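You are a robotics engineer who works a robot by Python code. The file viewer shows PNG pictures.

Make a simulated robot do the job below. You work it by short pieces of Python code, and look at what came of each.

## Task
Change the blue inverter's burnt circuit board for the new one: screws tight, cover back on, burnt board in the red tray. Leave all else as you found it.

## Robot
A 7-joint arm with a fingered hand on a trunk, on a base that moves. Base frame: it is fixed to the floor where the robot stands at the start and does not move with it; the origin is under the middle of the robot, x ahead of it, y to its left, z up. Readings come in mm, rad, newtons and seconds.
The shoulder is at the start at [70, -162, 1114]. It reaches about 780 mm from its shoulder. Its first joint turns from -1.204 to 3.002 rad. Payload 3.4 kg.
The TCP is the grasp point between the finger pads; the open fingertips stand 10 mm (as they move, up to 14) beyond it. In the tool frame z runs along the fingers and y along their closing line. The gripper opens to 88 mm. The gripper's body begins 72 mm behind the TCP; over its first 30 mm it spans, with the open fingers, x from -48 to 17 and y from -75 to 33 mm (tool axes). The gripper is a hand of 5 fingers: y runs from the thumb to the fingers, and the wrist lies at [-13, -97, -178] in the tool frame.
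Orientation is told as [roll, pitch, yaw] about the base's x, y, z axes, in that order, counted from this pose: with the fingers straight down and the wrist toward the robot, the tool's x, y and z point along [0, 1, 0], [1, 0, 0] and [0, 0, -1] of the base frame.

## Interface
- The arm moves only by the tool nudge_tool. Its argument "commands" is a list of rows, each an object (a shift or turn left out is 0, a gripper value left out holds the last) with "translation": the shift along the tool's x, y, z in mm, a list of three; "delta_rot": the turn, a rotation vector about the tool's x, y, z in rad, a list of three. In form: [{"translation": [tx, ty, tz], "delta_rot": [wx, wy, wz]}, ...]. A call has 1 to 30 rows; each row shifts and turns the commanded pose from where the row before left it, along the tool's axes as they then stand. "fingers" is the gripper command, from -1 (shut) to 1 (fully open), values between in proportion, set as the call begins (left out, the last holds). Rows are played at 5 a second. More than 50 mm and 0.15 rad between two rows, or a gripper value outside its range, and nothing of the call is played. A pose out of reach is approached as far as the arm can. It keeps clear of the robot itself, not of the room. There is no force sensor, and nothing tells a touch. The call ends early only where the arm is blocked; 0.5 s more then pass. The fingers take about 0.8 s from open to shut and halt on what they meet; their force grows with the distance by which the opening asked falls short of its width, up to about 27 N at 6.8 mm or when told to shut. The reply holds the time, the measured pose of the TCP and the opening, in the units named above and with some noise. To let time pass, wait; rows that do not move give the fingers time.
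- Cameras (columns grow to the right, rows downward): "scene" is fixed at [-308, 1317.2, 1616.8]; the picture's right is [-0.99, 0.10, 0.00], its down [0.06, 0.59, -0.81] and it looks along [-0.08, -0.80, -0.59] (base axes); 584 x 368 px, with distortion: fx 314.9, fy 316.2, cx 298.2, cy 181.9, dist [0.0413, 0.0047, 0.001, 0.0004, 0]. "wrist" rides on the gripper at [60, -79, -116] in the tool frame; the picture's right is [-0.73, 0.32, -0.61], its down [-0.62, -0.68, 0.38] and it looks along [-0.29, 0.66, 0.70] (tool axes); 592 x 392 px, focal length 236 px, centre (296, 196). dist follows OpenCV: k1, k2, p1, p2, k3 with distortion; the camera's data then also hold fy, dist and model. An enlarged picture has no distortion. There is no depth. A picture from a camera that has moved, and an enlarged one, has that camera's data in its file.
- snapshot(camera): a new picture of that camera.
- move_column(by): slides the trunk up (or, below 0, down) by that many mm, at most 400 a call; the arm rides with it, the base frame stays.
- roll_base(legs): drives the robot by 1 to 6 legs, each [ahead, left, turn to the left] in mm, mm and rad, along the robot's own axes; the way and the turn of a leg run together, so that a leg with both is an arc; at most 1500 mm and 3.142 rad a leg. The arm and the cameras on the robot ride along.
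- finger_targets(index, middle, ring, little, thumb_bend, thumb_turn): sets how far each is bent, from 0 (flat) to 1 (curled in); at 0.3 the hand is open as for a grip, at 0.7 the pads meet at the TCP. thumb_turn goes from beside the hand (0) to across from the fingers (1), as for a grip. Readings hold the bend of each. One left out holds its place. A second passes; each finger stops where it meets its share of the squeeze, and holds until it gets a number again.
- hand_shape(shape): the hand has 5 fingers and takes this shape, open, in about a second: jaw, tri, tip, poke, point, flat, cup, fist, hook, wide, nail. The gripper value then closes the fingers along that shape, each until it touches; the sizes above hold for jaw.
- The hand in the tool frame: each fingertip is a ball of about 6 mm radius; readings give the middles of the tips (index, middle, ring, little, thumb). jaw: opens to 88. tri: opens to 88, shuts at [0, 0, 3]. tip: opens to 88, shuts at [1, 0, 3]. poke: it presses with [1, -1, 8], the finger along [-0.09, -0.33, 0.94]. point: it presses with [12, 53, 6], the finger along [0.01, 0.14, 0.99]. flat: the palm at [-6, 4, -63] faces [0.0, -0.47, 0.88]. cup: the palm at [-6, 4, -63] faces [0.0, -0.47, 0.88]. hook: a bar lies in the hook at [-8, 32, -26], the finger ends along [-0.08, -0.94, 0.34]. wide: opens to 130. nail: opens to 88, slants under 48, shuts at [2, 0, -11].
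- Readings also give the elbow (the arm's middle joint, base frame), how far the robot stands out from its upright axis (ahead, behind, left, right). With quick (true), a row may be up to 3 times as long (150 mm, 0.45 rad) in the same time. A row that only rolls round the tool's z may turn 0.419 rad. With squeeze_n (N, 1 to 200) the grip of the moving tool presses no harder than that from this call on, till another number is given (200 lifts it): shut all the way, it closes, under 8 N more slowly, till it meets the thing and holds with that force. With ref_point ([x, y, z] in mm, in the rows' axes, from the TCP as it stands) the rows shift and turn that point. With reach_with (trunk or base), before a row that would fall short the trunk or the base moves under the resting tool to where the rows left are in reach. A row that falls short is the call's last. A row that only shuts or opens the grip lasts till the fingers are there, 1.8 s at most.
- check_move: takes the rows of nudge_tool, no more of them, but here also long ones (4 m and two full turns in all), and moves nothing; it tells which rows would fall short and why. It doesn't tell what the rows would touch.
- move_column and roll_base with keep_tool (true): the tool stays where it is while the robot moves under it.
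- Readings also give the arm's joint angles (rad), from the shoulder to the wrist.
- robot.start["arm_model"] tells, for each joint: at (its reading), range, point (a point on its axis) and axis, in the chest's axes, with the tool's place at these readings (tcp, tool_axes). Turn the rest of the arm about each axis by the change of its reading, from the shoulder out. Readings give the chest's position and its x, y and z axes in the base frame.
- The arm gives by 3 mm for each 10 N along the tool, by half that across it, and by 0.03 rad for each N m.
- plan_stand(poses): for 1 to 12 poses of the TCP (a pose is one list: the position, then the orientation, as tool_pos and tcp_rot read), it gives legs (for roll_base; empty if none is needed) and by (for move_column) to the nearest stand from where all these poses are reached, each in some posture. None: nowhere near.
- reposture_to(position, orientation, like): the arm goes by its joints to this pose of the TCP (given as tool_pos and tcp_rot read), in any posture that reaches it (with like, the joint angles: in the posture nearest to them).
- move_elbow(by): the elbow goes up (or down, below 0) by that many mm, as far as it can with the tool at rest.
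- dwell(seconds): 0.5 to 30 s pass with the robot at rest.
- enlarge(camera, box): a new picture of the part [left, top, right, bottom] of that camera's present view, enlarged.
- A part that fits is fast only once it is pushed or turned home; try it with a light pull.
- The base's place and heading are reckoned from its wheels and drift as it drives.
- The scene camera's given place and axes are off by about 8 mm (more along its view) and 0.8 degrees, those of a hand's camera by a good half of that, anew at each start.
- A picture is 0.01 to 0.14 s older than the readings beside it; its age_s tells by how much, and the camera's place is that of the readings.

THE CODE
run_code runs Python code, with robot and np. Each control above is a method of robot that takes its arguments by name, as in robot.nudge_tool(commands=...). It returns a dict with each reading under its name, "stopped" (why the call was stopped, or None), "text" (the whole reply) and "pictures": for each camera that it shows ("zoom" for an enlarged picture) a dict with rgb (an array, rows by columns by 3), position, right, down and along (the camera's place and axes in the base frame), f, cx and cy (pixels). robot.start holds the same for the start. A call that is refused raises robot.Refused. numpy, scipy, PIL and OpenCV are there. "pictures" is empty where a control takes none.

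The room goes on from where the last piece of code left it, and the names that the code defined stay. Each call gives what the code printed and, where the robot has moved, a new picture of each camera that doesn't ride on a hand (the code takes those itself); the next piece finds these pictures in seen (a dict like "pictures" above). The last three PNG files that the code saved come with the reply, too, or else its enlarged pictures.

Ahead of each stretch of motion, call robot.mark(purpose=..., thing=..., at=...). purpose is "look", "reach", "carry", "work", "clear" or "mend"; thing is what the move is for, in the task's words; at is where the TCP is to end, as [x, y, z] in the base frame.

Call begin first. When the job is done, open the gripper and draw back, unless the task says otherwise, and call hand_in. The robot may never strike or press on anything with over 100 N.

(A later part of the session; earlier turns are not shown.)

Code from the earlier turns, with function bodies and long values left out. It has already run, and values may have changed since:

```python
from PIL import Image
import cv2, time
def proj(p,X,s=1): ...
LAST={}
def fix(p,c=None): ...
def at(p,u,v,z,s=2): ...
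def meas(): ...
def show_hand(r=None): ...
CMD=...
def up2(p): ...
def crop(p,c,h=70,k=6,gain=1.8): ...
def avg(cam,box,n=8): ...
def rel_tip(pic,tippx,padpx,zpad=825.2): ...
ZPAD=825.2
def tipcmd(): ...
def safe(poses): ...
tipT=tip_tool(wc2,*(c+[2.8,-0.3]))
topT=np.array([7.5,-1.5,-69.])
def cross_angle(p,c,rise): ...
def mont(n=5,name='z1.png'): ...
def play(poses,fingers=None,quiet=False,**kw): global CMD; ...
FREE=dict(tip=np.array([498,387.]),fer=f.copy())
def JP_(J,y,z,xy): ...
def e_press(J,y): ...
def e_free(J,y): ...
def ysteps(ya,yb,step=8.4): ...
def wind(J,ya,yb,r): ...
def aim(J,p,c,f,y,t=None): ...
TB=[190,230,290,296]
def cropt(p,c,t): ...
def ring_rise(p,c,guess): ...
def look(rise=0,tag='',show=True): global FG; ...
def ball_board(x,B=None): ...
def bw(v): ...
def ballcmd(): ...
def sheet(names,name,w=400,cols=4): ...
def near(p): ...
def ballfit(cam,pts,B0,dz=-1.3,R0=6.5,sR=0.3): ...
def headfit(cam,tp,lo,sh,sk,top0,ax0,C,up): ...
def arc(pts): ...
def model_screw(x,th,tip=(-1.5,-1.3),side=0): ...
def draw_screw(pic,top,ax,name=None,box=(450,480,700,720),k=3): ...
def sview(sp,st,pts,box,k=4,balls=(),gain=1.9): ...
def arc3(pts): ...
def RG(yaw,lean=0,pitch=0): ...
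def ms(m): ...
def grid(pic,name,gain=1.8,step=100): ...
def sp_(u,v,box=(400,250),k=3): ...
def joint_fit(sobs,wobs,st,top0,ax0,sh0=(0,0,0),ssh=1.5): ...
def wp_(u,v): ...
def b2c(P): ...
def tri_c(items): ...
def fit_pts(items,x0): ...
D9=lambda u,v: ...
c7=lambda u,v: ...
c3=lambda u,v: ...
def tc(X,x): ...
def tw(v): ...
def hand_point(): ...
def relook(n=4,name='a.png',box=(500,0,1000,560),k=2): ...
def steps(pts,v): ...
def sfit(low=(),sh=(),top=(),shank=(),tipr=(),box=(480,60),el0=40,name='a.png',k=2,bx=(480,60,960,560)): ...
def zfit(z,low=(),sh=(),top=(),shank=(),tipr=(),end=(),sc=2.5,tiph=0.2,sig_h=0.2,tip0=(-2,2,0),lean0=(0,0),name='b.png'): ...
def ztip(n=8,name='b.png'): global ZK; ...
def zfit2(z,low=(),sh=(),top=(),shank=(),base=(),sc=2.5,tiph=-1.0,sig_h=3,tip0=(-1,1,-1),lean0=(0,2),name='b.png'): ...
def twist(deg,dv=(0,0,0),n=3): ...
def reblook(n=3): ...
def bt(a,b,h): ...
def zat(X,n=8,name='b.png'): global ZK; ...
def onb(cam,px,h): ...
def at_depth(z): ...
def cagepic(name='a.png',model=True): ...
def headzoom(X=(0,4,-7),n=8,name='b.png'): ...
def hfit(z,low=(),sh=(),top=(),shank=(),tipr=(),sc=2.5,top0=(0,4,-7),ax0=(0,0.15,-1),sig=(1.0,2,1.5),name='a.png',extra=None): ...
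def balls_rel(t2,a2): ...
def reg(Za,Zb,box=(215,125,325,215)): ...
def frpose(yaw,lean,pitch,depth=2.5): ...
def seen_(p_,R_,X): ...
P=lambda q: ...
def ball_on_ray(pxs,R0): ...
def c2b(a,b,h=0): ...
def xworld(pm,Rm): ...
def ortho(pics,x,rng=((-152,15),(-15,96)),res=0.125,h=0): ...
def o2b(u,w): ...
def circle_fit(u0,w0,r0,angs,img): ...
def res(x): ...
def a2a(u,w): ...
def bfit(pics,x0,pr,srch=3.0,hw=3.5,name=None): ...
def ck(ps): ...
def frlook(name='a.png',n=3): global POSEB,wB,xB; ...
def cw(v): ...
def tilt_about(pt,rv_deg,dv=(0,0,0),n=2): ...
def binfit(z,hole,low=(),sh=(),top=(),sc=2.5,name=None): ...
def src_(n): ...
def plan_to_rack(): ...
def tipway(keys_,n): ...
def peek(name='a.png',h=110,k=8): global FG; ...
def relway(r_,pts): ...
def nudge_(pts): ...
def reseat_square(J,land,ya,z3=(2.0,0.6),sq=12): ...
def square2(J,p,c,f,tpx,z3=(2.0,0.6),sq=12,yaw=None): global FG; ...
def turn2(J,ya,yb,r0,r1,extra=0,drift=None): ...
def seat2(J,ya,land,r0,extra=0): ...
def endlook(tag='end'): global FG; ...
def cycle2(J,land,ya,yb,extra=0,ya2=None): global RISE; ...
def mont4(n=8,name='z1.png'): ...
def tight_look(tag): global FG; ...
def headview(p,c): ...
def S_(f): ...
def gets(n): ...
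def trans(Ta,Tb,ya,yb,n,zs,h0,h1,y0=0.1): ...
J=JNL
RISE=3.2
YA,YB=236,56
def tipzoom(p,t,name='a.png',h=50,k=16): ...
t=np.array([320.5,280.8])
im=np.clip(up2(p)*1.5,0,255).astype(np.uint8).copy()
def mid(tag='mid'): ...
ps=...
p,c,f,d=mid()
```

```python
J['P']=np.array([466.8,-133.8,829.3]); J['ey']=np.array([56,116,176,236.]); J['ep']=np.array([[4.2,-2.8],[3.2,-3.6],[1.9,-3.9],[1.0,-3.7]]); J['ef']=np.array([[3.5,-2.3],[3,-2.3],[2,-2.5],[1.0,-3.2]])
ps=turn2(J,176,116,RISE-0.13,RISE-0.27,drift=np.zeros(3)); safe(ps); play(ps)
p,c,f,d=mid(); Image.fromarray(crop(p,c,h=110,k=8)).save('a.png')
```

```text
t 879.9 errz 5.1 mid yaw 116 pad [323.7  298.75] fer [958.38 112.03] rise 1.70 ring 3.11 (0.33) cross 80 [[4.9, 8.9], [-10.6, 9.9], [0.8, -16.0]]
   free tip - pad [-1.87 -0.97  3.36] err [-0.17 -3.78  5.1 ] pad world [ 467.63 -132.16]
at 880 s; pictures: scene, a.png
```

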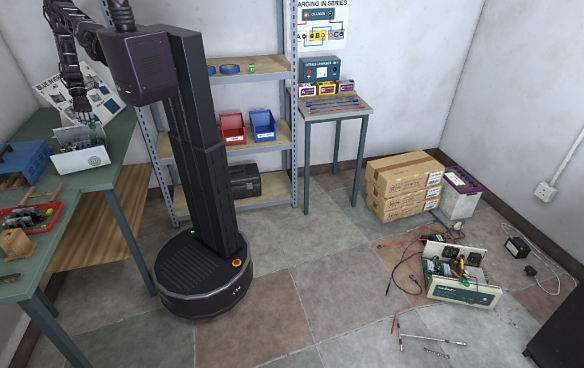

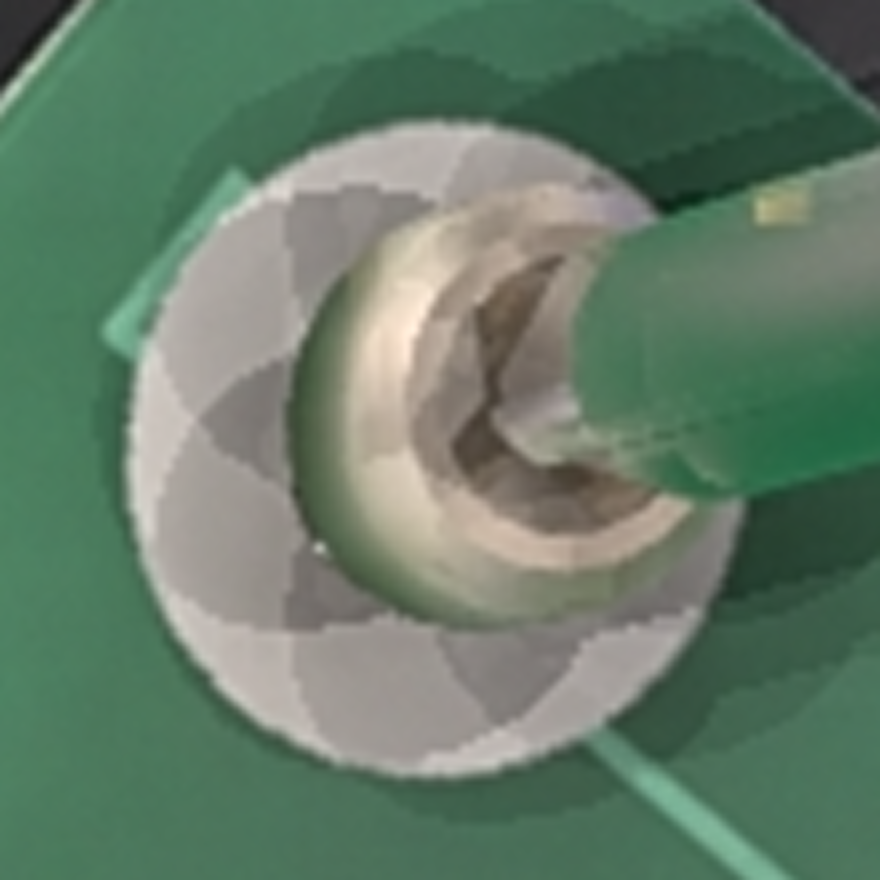

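```python
J['ep']=np.array([[2.2,-3.6],[1.6,-4.2],[1.9,-3.9],[1.0,-3.7]])
ps=turn2(J,116,56,RISE-0.27,RISE-0.4,drift=np.zeros(3)); safe(ps); play(ps); RISE-=0.4
p,c,f,d=mid('end'); Image.fromarray(crop(p,c,h=110,k=8)).save('b.png')
wind(J,56,236,RISE); show_hand()
p,c,f,t=peek(); print(ring_rise(p,c,RISE),'cross',cross_angle(p,c,RISE),'err',meas()[0]-CMD[0])
```

```text
t 881.8 errz 4.1 end yaw 56 pad [315.24 290.12] fer [952.38 108.03] rise 7.60 ring 2.38 (0.25) cross 21 [[5.2, 8.9], [-10.6, 9.9], [0.8, -16.0]]
   free tip - pad [-0.33  0.57  1.84] err [-0.4  -1.4   4.13] pad world [ 466.53 -132.24]
 t 887.1 errz -2.7 bend [0.66, 0.67, 0.7, 0.7, 0.61, 1.0] tips [[5.0, 9.2, 4.0], [-8.3, 9.3, 3.3], [-22.2, 5.4, 0.2], [-36.2, 6.7, -9.8], [0.8, -16.0, 2.5]] w 11.6
 tip [357.25 299.68] margin 0.17 pad [278.12 291.05] fer [964.13 113.03] rel [-2.6   1.93 11.32] origin [168. 181.] scale 4.0
(np.float64(3.7367592367284033), np.float64(0.19530268736739714)) cross 51.79945746893881 err [ 2.5  -3.   -2.67]
at 887 s; pictures: scene, b.png, a.png
```

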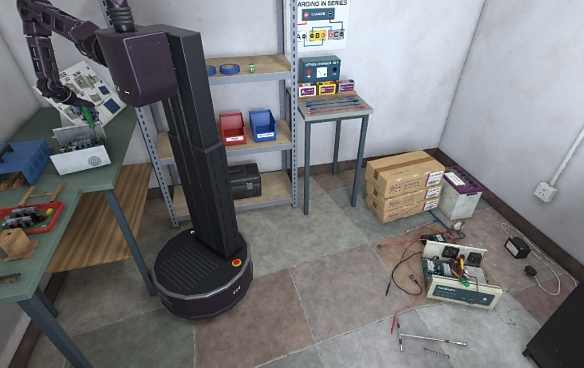

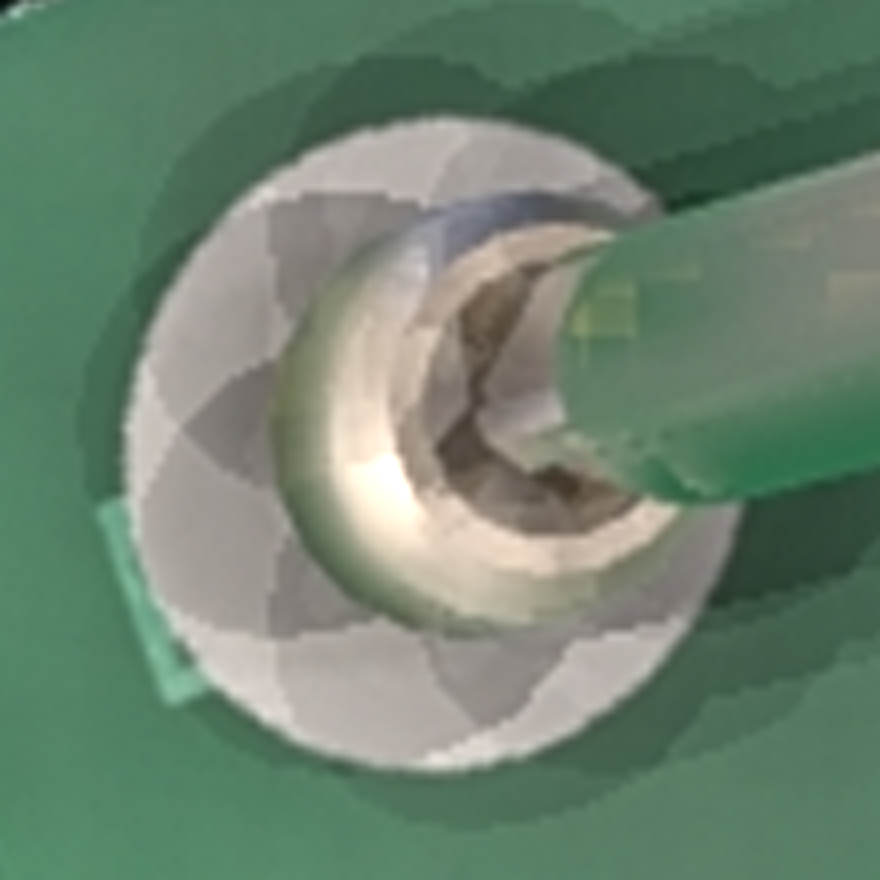

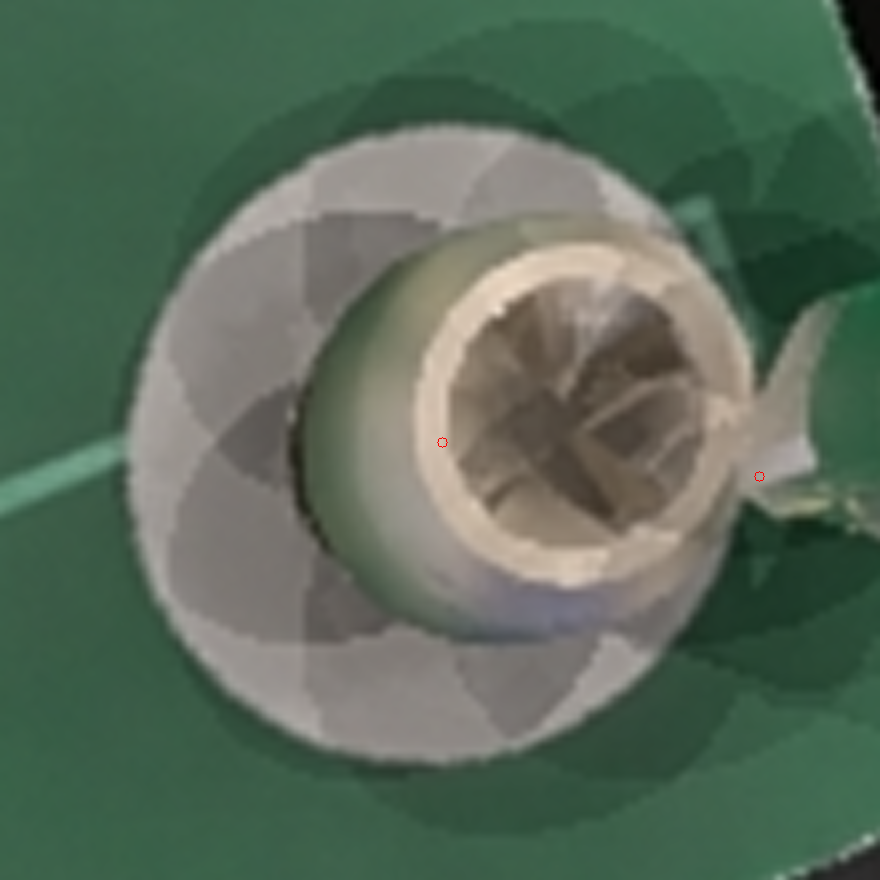

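```python
t=np.array([354,297.]); land,r_=aim(J,p,c,f,YA,t=t); J['bias']=np.array([0.6,0.0]); print(land,J['P'][:2]-e_press(J,236))
ps=seat2(J,YA,land,RISE); safe(ps); play(ps)
CS=[]; p,c,f,d=mid('seated'); Image.fromarray(crop(p,c,h=110,k=8)).save('a.png')
```

```text
tip [  7.97   4.31 118.5 ] top [ -5.47  -5.57 -70.77] z3 [-0.23 -1.72] t 178.3
  rel [-2.31  1.7  11.28] land err [ 1.85 -3.08] ztouch 829.5
[ 464.95 -130.72] [ 465.8 -130.1]
 t 888.2 errz 3.1 seated yaw -124 pad [341.28 308.99] fer [973.13 124.78] rise 2.25 ring 3.85 (0.25) cross 38 [[4.7, 9.2], [-9.0, 10.1], [0.8, -16.0]]
   free tip - pad [ 0.34 -0.61  3.65] err [ 0.91 -4.39  3.07] pad world [ 467.53 -135.23]
at 888 s; pictures: scene, a.png
```

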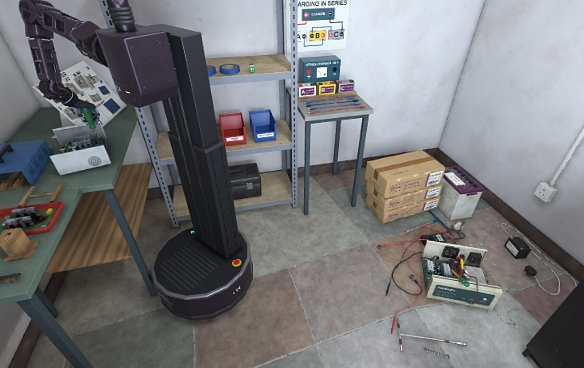

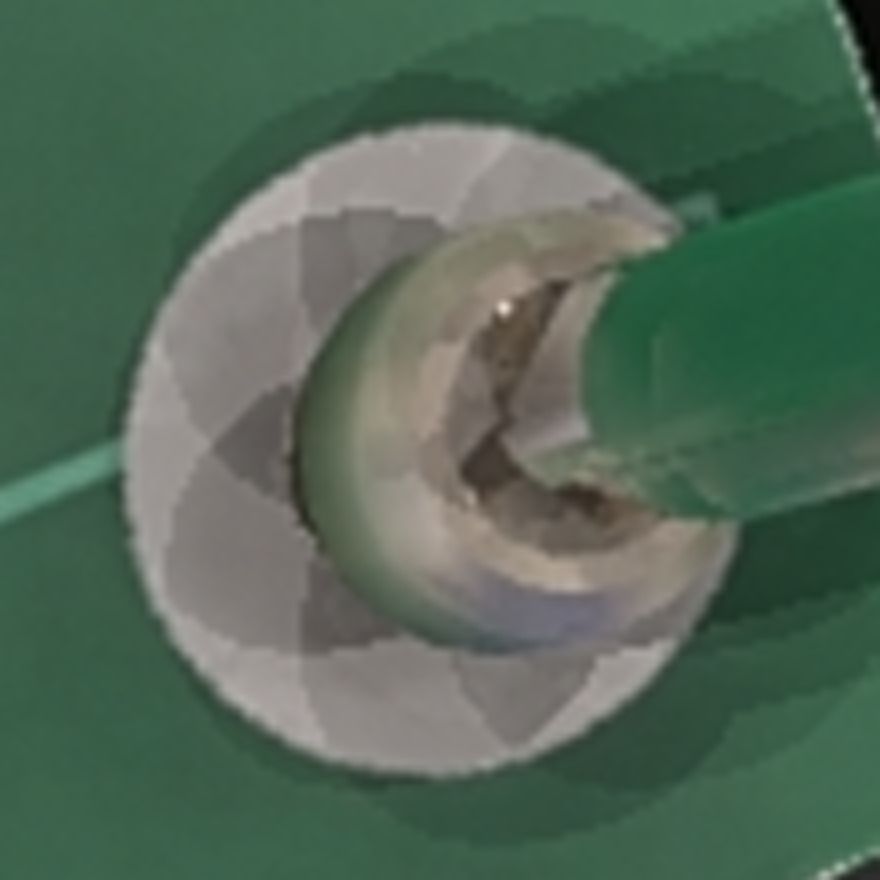

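```python
DRIFT=np.array([-0.6,0.1,0]); J['zp']=821.0; J['lift']=15.5
J['ep']=np.array([[2.0,-2.9],[1.6,-4.2],[1.9,-4.2],[1.0,-4.0]]); J['ef']=np.array([[3.0,-2.3],[3,-2.3],[2,-2.5],[0.6,-2.6]])
CS=[]
ps=turn2(J,YA,YB,RISE,RISE-0.4); safe(ps); play(ps); RISE-=0.4; endlook()
wind(J,YB,YA,RISE); p,c,f=look(RISE,'RISE %.2f'%RISE); land,r_=aim(J,p,c,f,YA); CS[-1]=cv2.resize(cropt(p,c,FREE['tip']),(288,288),interpolation=cv2.INTER_AREA)
mont(2); Image.fromarray(cropt(p,c,FREE['tip'])).save('a.png'); print(LAST['width'])
```

```text
t 893.1 errz 2.3  end fer [974.63 120.53] tip-pad [22.  1.] err [-1.6  2.5] cross 25
 t 898.2 errz -2.2 RISE 2.40 yaw -124 pad [309.42 301.31] fer [992.63 126.78] rise 2.45 ring 3.33 (0.22) cross 25 [[4.7, 9.2], [-10.5, 11.1], [2.3, -16.3]]
 tip [389.75 315.62] margin 0.36tip [  4.43   4.72 118.5 ] top [ -6.11  -5.19 -70.95] z3 [-1.99 -1.32] t 179.1
  rel [-3.45  2.28  9.67] land err [ 0.65 -2.19] ztouch 830.3
12.9
at 898 s; pictures: scene, z1.png, a.png
```

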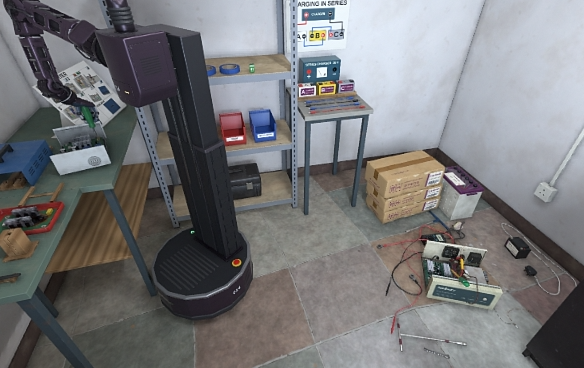

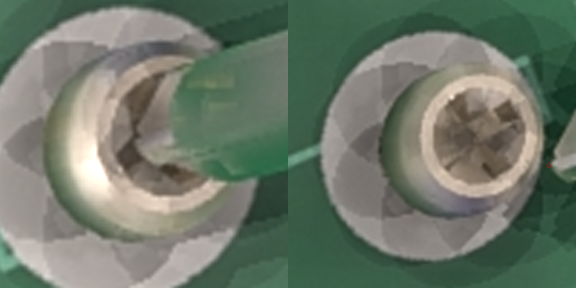

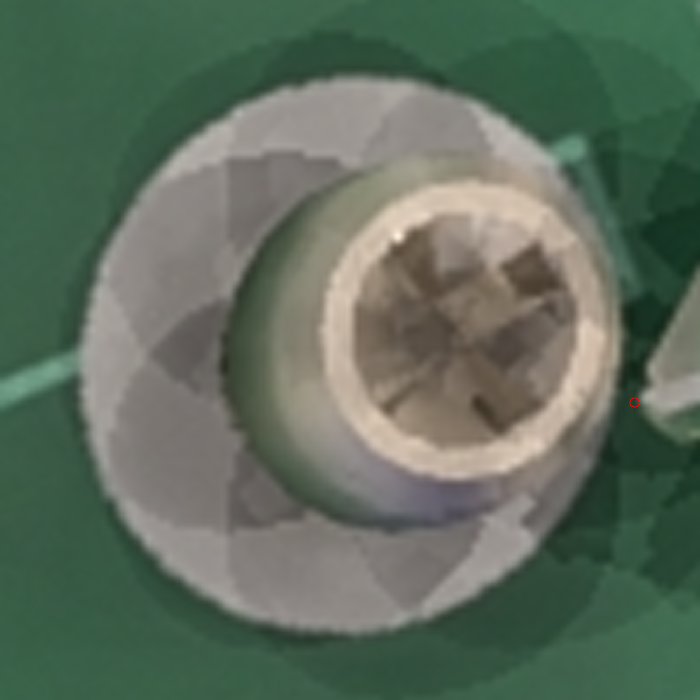

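```python
J['bias']=np.array([0.6,0.0]); J['lift']=16.5; CS=[]
def runc(n,extra=0):
    global land,r_
    for i in range(n):
        land,r_=cycle2(J,land,YA,YB,extra); ft=LAST['fingertips']; print('  w',LAST['width'])
        if np.linalg.norm(r_[:2])>5.5 or abs(ft[4][0])>4.8 or LAST['width']<10.3 or FREE['m']<0.05: print('CHECK'); break
runc(2); mont(4)
```

```text
t 903.7 errz 4.3  end fer [993.38 130.03] tip-pad [11.  1.] err [-0.3  2.5] cross 21
 t 909.0 errz -2.1 RISE 2.00 yaw -124 pad [344.89 317.53] fer [1006.38  137.78] rise 2.30 ring 2.96 (0.20) cross 46 [[5.3, 7.8], [-8.3, 9.5], [2.1, -15.3]]
 tip [407.38 329.12] margin 0.53tip [  2.47   4.61 118.5 ] top [ -6.43  -5.2  -71.04] z3 [-2.95 -1.37] t 179.4
  rel [-1.71  2.15 10.15] land err [ 0.63 -1.85] ztouch 830.3
  w 12.0
 t 914.7 errz 4.2  end fer [1006.38  138.53] tip-pad [ 5. -1.] err [-1.5  2.3] cross 21
 t 919.9 errz -2.2 RISE 1.60 yaw -124 pad [359.45 339.83] fer [1018.88  141.53] rise 1.85 ring 2.59 (0.21) cross 41 [[5.0, 7.3], [-8.3, 9.5], [2.1, -15.3]]
 tip [433.12 335.75] margin 0.65tip [  0.2    5.39 118.5 ] top [ -5.89  -5.36 -71.1 ] z3 [-3.51 -1.16] t 179.8
  rel [-2.02  1.02 12.1 ] land err [ 1.1  -2.29] ztouch 827.9
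  w 12.0
at 920 s; pictures: scene, z1.png
```

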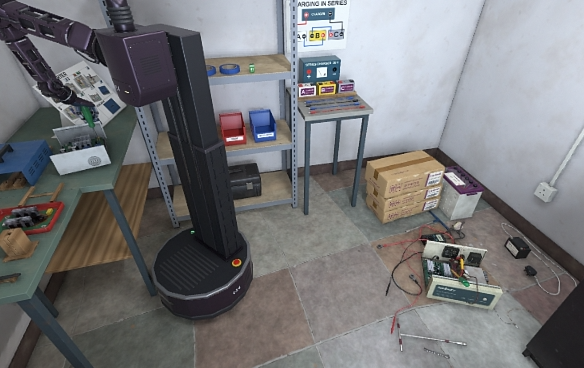

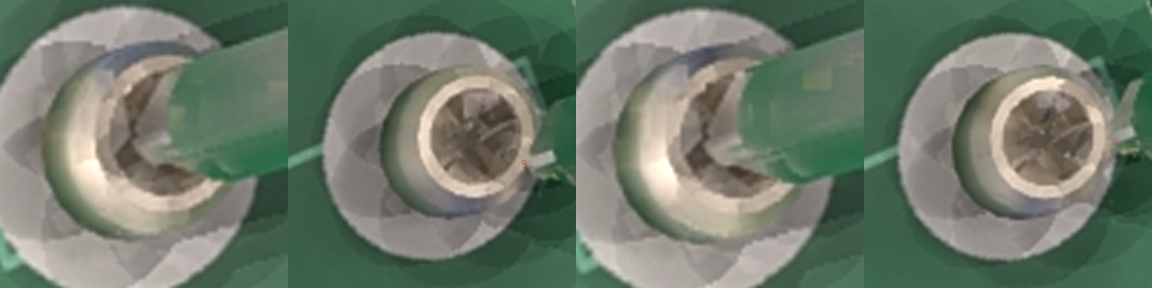

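```python
CS=[]
def runc(n,extra=0):
    global land,r_
    for i in range(n):
        land,r_=cycle2(J,land,YA,YB,extra); ft=LAST['fingertips']; print('  w',LAST['width'])
        z3=(topT+(tipT-topT)*(3-topT[2])/(tipT-topT)[2])[:2]
        if np.linalg.norm(r_[:2])>5.5 or abs(ft[4][0])>4.8 or LAST['width']<10.3 or FREE['m']<0.05 or z3[0]<-4.8: print('CHECK'); break
runc(3); mont(6)
```

```text
t 925.7 errz 4.7  end fer [1023.38  148.53] tip-pad [10.  3.] err [-0.7  2.9] cross 19
 t 930.9 errz -2.3 RISE 1.20 yaw -124 pad [386.18 342.5 ] fer [1035.88  138.78] rise 1.55 ring 2.08 (0.20) cross 23 [[5.4, 6.1], [-8.9, 10.6], [1.9, -13.7]]
 tip [458.62 333.62] margin 0.60tip [ -1.65   6.81 118.5 ] top [ -5.97  -4.98 -71.08] z3 [-4.28 -0.37] t 180.6
  rel [-2.61  0.44 10.38] land err [ 0.58 -2.06] ztouch 829.1
  w 12.3
 t 936.5 errz 4.5  end fer [1038.38  142.78] tip-pad [3. 5.] err [-1.6  2.4] cross 25
 t 941.8 errz -0.1 RISE 0.80 yaw -124 pad [406.72 356.64] fer [1047.63  148.53] rise 1.20 ring 1.74 (0.23) cross 11 [[5.1, 6.1], [-9.4, 9.4], [1.9, -13.7]]
 tip [479.25 344.25] margin 0.59tip [ -3.75   7.07 118.5 ] top [ -5.91  -5.32 -71.08] z3 [-5.07 -0.48] t 180.9
  rel [-1.97  0.4  12.45] land err [ 0.71 -3.2 ] ztouch 826.7
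  w 12.3
CHECK
at 942 s; pictures: scene, z1.png
```

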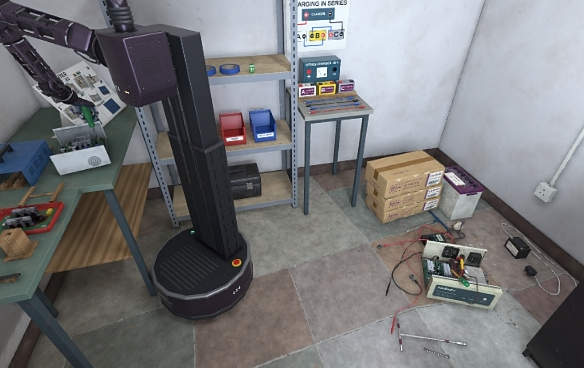

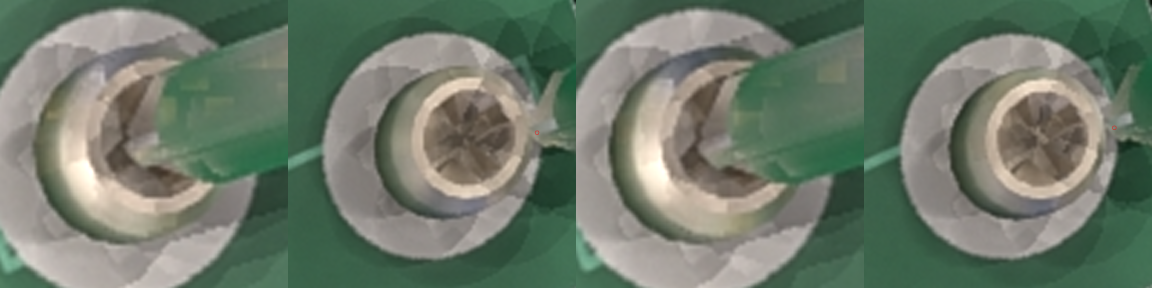

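```python
CS=[]
ps=seat2(J,YA,land,RISE,-2.0); safe(ps); play(ps)
p,c,f=look(RISE,'seated')
C=at(p,*c,ZPAD); tpx=np.array(proj(fix(p),np.r_[C[:2]+[-0.3,0],ZPAD+1.0+RISE],2)); print('tip px',tpx)
im=np.ascontiguousarray(crop(p,c,h=110,k=8)); cv2.circle(im,tuple(int(x) for x in (tpx-(np.floor(c)-110)+.5)*4),5,(255,0,0),1); Image.fromarray(im).save('a.png')
```

```text
t 943.1 errz 2.6 seated yaw -124 pad [473.38 347.11] fer [1052.88  151.53] rise 1.00 ring 1.77 (0.26) cross 33 [[5.1, 6.1], [-9.4, 10.3], [1.9, -13.7]]
tip px [484.26 344.51]
at 943 s; pictures: scene, a.png
```

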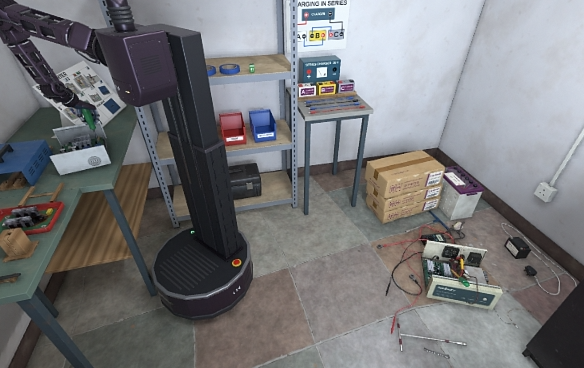

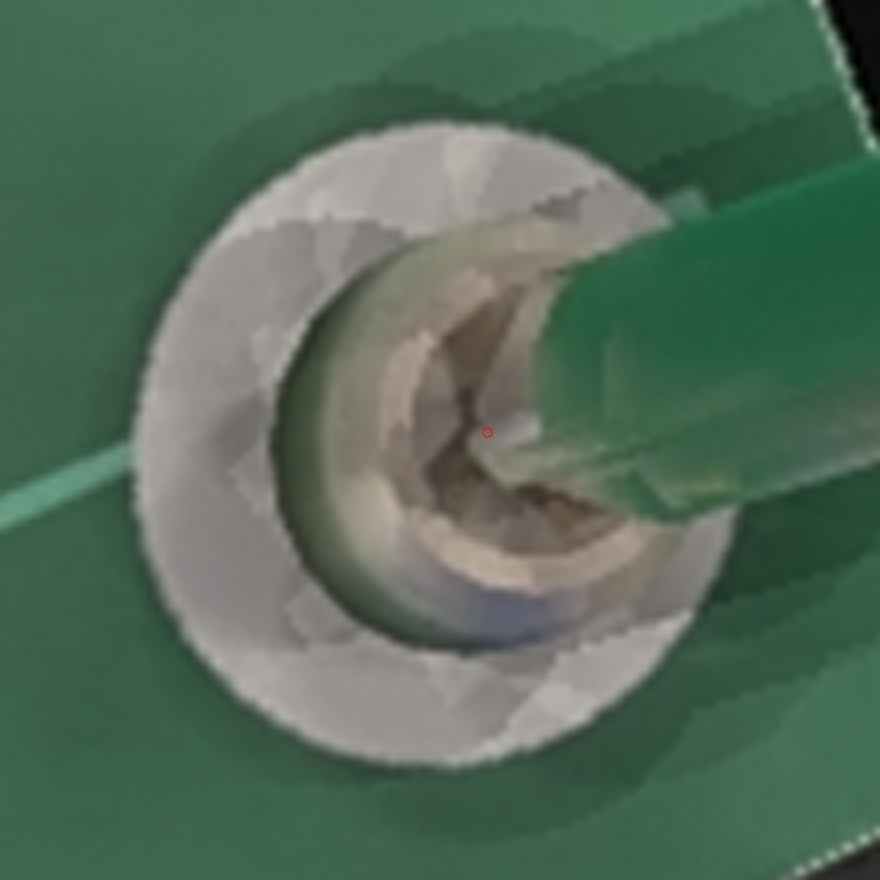

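```python
robot.mark(purpose='mend',thing='green screwdriver',at=[float(x) for x in CMD[0]])
p,c,f=square2(J,p,c,f,(481,345),z3=(1.3,-0.8),yaw=236); Image.fromarray(crop(p,c,h=110,k=8)).save('a.png'); print(tipcmd(),J['P'][:2]-e_press(J,236),LAST['joint angles'])
```

```text
tip [ -3.92   7.1  118.5 ] top [ -6.57  -5.24 -71.08] z3 [-5.53 -0.42] t 181.0
 t 945.0 errz 2.2 t 946.2 errz 2.5 bend [0.64, 0.66, 0.68, 0.68, 0.6, 1.0] tips [[5.3, 12.2, 3.9], [-9.3, 10.6, 2.1], [-22.8, 9.8, 0.1], [-36.2, 9.7, -11.1], [0.8, -15.3, 2.0]] w 17.4
 regripped yaw -124 pad [326.19 239.31] fer [960.56  76.78] rise 0.90 ring 1.67 (0.25) cross 35 [[5.3, 12.2], [-9.3, 10.6], [0.8, -15.3]]
tip [ 12.32   7.62 118.5 ] top [ -7.46  -4.65 -70.07] z3 [0.2  0.11] t 179.2
[ 464.21 -130.68  823.84] [ 465.8 -129.8] [-0.846, 2.175, -0.665, 2.065, -1.306, 0.515, 0.005]
at 946 s; pictures: scene, a.png
```

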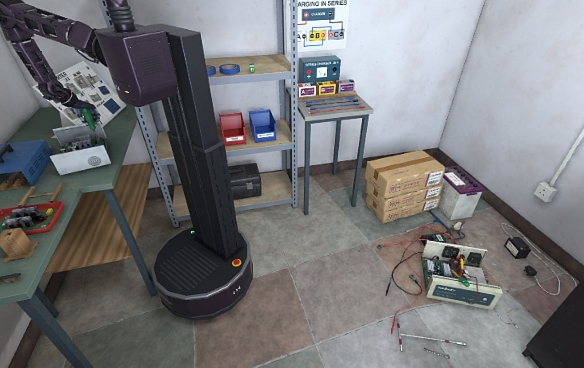

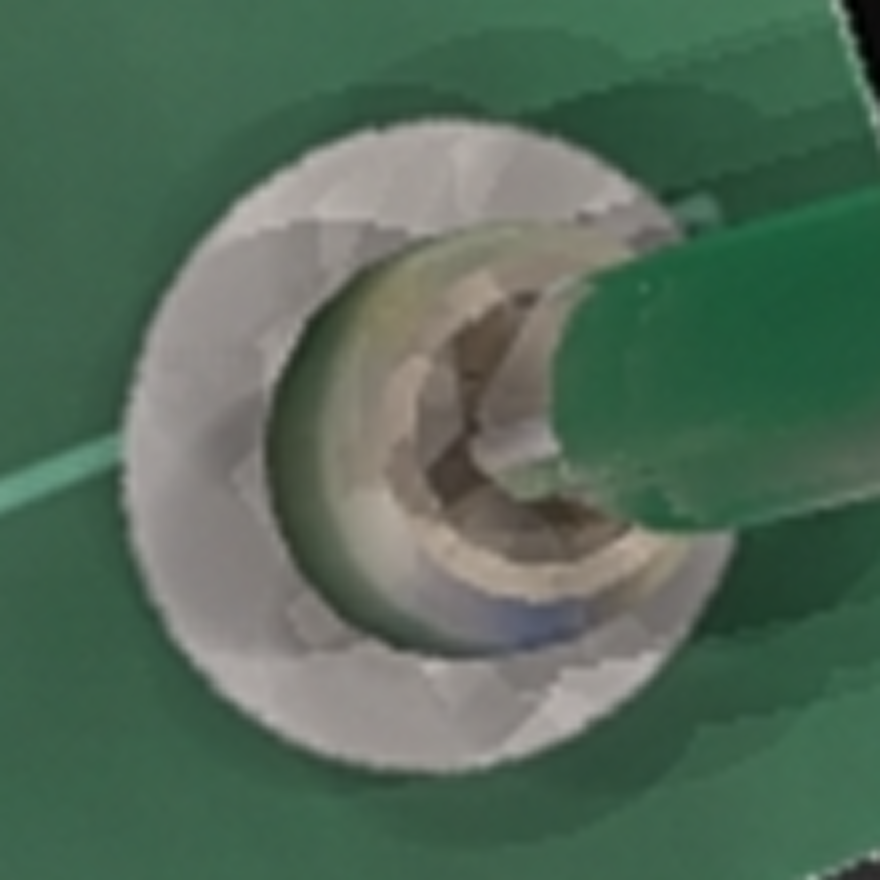

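```python
print(LAST['elbow'])
robot.mark(purpose='work',thing='near left screw',at=[float(x) for x in JP_(J,YB,RISE,J['P'][:2]-e_press(J,YB))[0]])
CS=[]
ps=[JP_(J,YA,RISE,(tipcmd()[:2]+J['P'][:2]-e_press(J,YA))/2)]+turn2(J,YA,YB,RISE,RISE-0.4); safe(ps); play(ps); RISE-=0.4; endlook(); print(LAST['joint angles'],LAST['elbow'],LAST['width'])
wind(J,YB,YA,RISE); p,c,f=look(RISE,'RISE %.2f'%RISE); land,r_=aim(J,p,c,f,YA); CS[-1]=cv2.resize(cropt(p,c,FREE['tip']),(288,288),interpolation=cv2.INTER_AREA)
mont(2); Image.fromarray(cropt(p,c,FREE['tip'])).save('a.png'); print(LAST['width'],LAST['joint angles'],LAST['elbow'])
```

```text
[517.6, -59.5, 1393.7]
 t 951.4 errz 3.3  end fer [967.06  83.53] tip-pad [3. 7.] err [-1.6  3.4] cross 32
[0.412, 1.983, -1.984, 2.08, 1.571, 0.56, -0.424] [406.0, -210.7, 1388.3] 17.3
 t 956.6 errz -1.0 RISE 0.40 yaw -124 pad [269.93 240.86] fer [971.56  92.53] rise 0.70 ring 1.25 (0.20) cross 63 [[4.7, 11.0], [-9.5, 10.7], [-0.4, -15.8]]
 tip [366.31 256.82] margin 0.69tip [  8.98   7.81 118.5 ] top [ -6.28  -5.87 -70.39] z3 [-0.35 -0.56] t 179.2
  rel [-4.46  2.32 10.64] land err [-0.55 -2.21] ztouch 828.4
14.3 [-0.88, 2.267, -0.707, 2.089, -1.157, 0.424, -0.12] [519.3, -32.5, 1403.9]
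at 957 s; pictures: scene, z1.png, a.png
```

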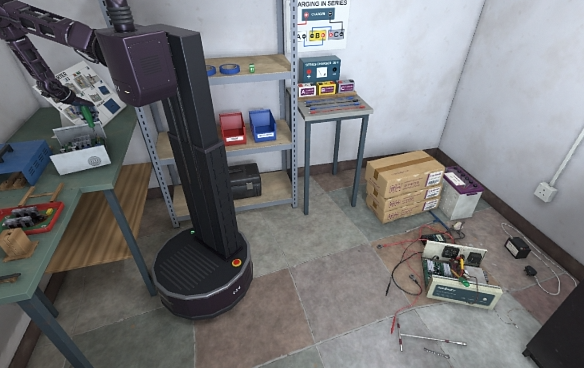

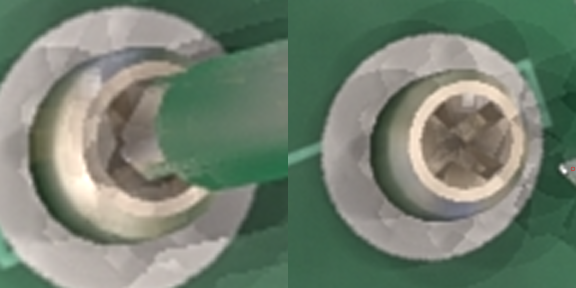

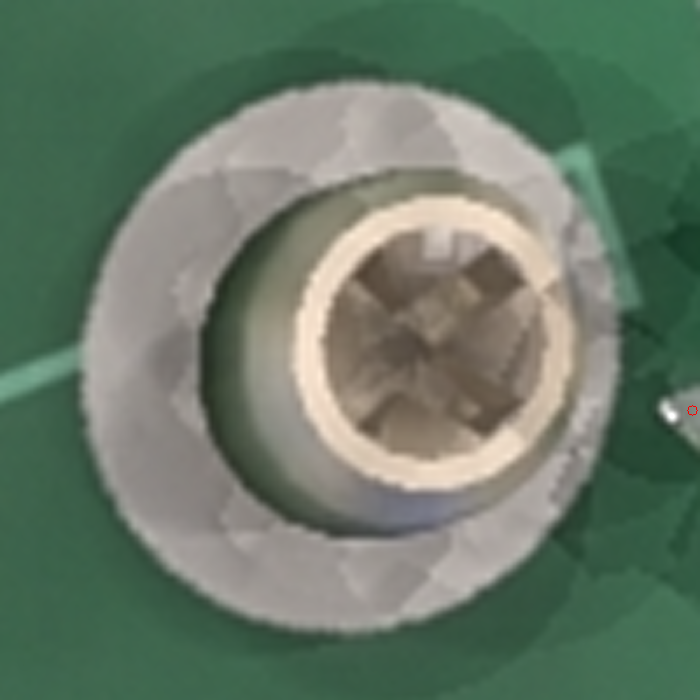

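```python
land,r_=aim(J,p,c,f,YA,t=np.array([362,256.])); EX=3.0; CS=[]
ps=seat2(J,YA,land,RISE,EX); safe(ps); play(ps); p,c,f=tight_look('seated'); y=YA
mont4(1); print(rel_tip(p,FREE['tip'],c))
```

```text
tip [  9.34   7.66 118.5 ] top [ -6.65  -5.7  -70.35] z3 [-0.44 -0.51] t 179.2
  rel [-4.08  2.25 10.61] land err [-0.59 -2.2 ] ztouch 828.4
 t 957.8 errz 7.0  seated yaw -124 fer [973.81  99.78] pad [359.37 282.47] cross 74 rot err 0.8 [[6.6, 10.2], [-10.3, 9.9], [-0.2, -16.6]] 14.8
[-0.43 -2.34 -0.74]
at 958 s; pictures: scene, z1.png
```

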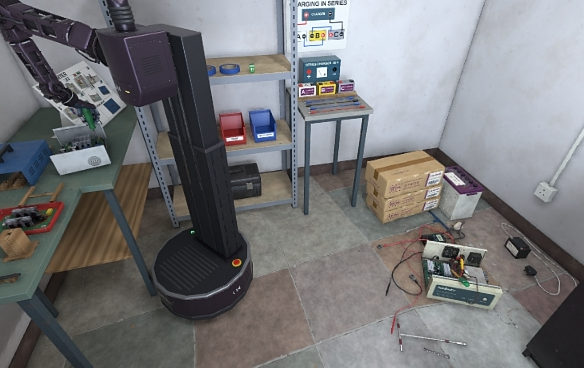

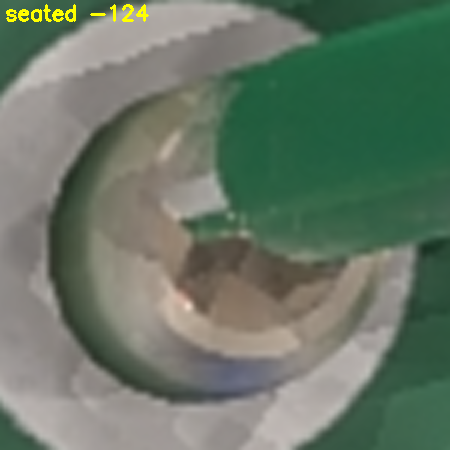

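```python
p=avg('wrist',TB,10); im=np.ascontiguousarray(crop(p,c,h=110,k=8))
for q in (c,FREE['tip']+1.5*(f-FREE['fer'])): cv2.circle(im,tuple(int(x) for x in (q-(np.floor(c)-110)+.5)*4),5,(255,0,0),1)
Image.fromarray(im).save('a.png'); print(tipcmd(),meas()[0]-CMD[0],np.floor(c)-110)
```

```text
[ 466.89 -130.7   818.4 ] [-1.16 -5.12  6.99] [249. 172.]
at 958 s; pictures: a.png
```

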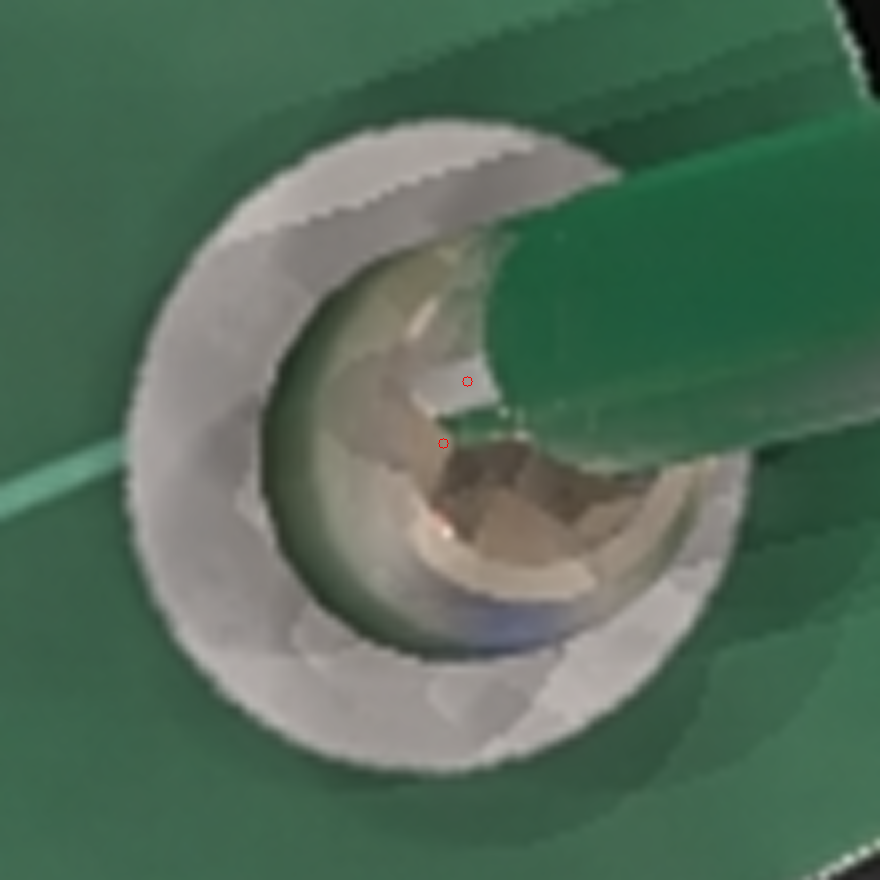

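```python
robot.mark(purpose='mend',thing='near left screw',at=[float(x) for x in CMD[0]+[-2.6,0.9,0]])
nudge_([(0,0,8),(-0.5,0.2,14),(-2.2,0.6,16),(-2.6,0.6,15.5)])
p,c,f,t=peek(); print(tipcmd())
```

```text
t 958.7 errz -0.1 tip [368.5  253.25] margin 0.78 pad [302.06 252.74] fer [974.56  90.03] rel [-2.74  0.84  8.36] origin [192. 142.] scale 4.0
[ 464.29 -130.1   833.9 ]
at 959 s; pictures: scene, a.png
```

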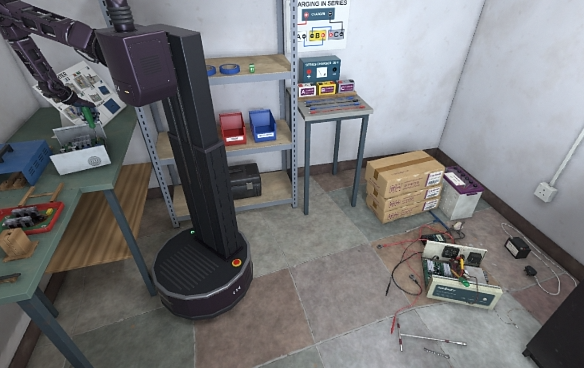

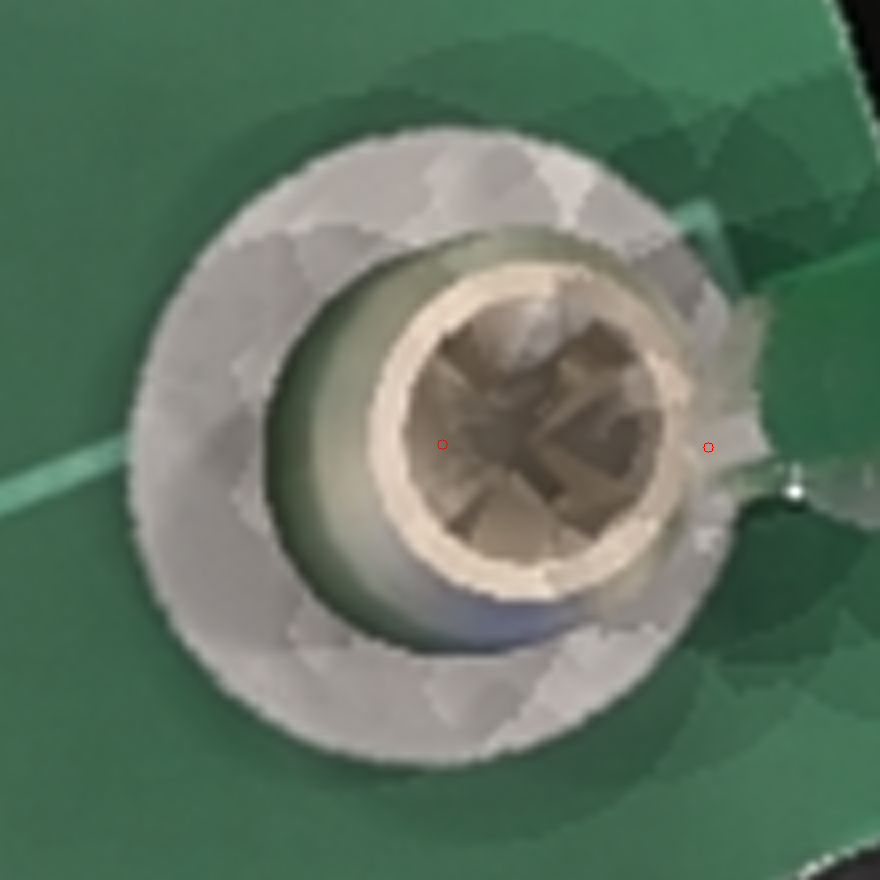

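```python
land,r_=aim(J,p,c,f,YA,t=np.array([364,256.]))
nudge_([(1.0,-0.3,-1),(1.3,-0.3,-3.5),(1.3,-0.3,-6),(1.3,-0.3,-8)])
p,c,f=look(RISE,'touch'); Image.fromarray(crop(p,c,h=110,k=8)).save('a.png'); print(tipcmd(),meas()[0]-CMD[0])
```

```text
tip [  9.19   7.76 118.5 ] top [ -6.7   -5.27 -70.39] z3 [-0.53 -0.21] t 179.3
  rel [-2.34  1.08  8.37] land err [ 0.58 -2.73] ztouch 826.3
 t 960.0 errz -0.7 touch yaw -124 pad [357.7  251.04] fer [976.31  90.53] rise 0.70 ring 1.64 (0.20) cross 47 [[5.5, 9.6], [-9.8, 11.3], [0.3, -16.1]]
[ 465.42 -130.4   825.91] [ 0.54 -2.82 -0.71]
at 960 s; pictures: scene, a.png
```

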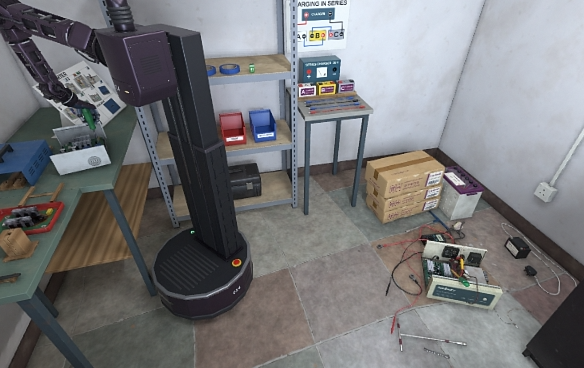

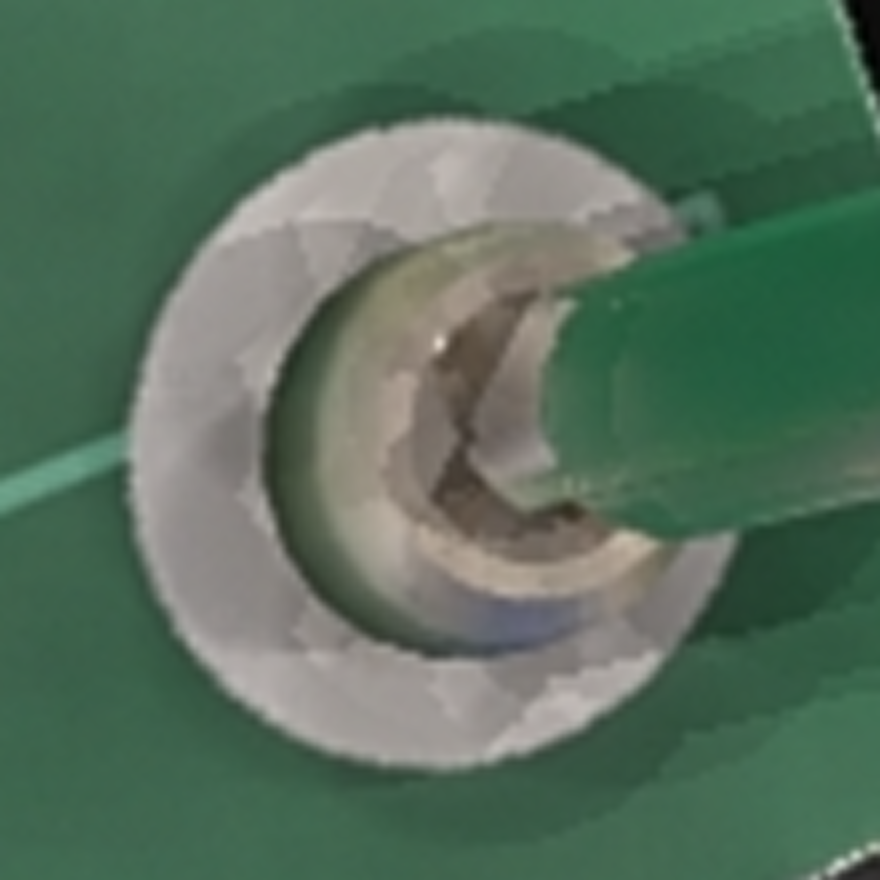

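```python
robot.mark(purpose='work',thing='near left screw',at=[float(x) for x in JP_(J,YB,-EX,J['P'][:2]-e_press(J,YB))[0]])
CS=[]; Z3=np.zeros(3)
ps=[JP_(J,YA,RISE+1,tipcmd()[:2]+[0.2,0.2]),JP_(J,YA,RISE-EX,J['P'][:2]-e_press(J,YA))]+turn2(J,YA,146,RISE,RISE-0.2,EX,drift=Z3); safe(ps); play(ps); y=146; RISE=0.2
p,c,f=tight_look('turn')
ps=turn2(J,y,y-45,RISE,RISE-0.1,EX,drift=Z3); safe(ps); play(ps); y-=45; RISE=0.1; p,c,f=tight_look('turn')
mont4(2)
```

```text
t 963.0 errz 5.0  turn yaw 146 fer [983.31  94.78] pad [369.51 257.8 ] cross 67 rot err 0.9 [[5.8, 8.3], [-9.8, 11.3], [0.3, -16.1]] 15.6
 t 964.5 errz 6.5  turn yaw 101 fer [985.81  94.78] pad [377.32 254.76] cross 21 rot err 1.1 [[5.8, 8.3], [-9.8, 11.3], [0.3, -16.1]] 15.6
at 964 s; pictures: scene, z1.png
```

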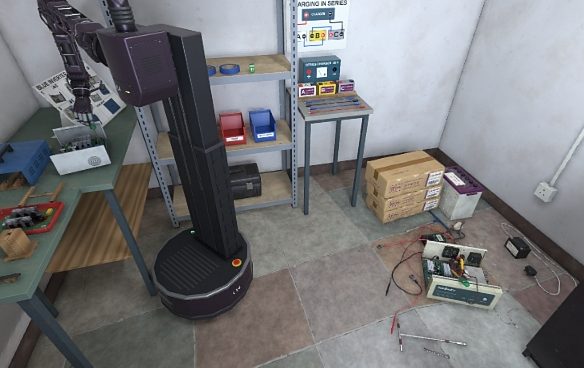

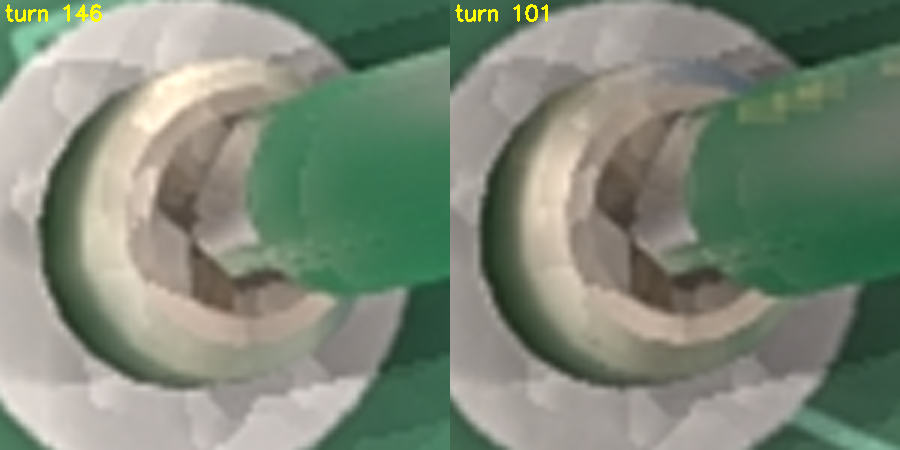

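```python
ps=turn2(J,y,56,RISE,RISE-0.1,EX,drift=Z3); safe(ps); play(ps); y=56; RISE=0.0; p,c,f=tight_look('turn'); mont4(3)
def unwind(ya,yb):
    P_=J['P'][:2]; L=J['lift']
    ps=[JP_(J,ya,RISE+2,P_-e_press(J,ya)),JP_(J,ya,RISE+L*0.55,P_-(e_press(J,ya)+e_free(J,ya))/2),JP_(J,ya,RISE+L,P_-e_free(J,ya))]+[JP_(J,y_,RISE+L,P_-e_free(J,y_)) for y_,u in ysteps(ya,yb)]
    safe(ps); play(ps)
J['lift']=15.0; J['ef']=np.array([[3.0,-2.3],[3,-2.3],[1.6,-2.5],[-0.2,-2.3]])
unwind(56,236); p,c,f,t=peek(); print(ring_rise(p,c,0),'cross',cross_angle(p,c,0),LAST['joint angles']); show_hand()
```

```text
t 966.0 errz 7.1  turn yaw 56 fer [990.56  90.53] pad [385.3  247.09] cross 71 rot err 0.8 [[5.8, 8.3], [-9.8, 11.3], [0.3, -16.1]] 15.7
 t 971.6 errz 0.2 tip [404.5  247.62] margin 0.49 pad [323.14 268.5 ] fer [995.56  85.78] rel [-3.32 -0.86 10.06] origin [213. 158.] scale 4.0
(np.float64(1.1054133460679623), np.float64(0.17729253065162845)) cross 72.17637047678087 [-0.899, 2.279, -0.71, 2.094, -1.178, 0.391, -0.084]
 bend [0.68, 0.65, 0.7, 0.7, 0.62, 1.0] tips [[7.2, 10.1, 2.9], [-9.9, 10.9, 2.9], [-23.3, 6.9, -0.2], [-36.1, 8.0, -10.0], [-0.1, -15.3, 1.6]] w 13.6
at 972 s; pictures: scene, z1.png, a.png
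```

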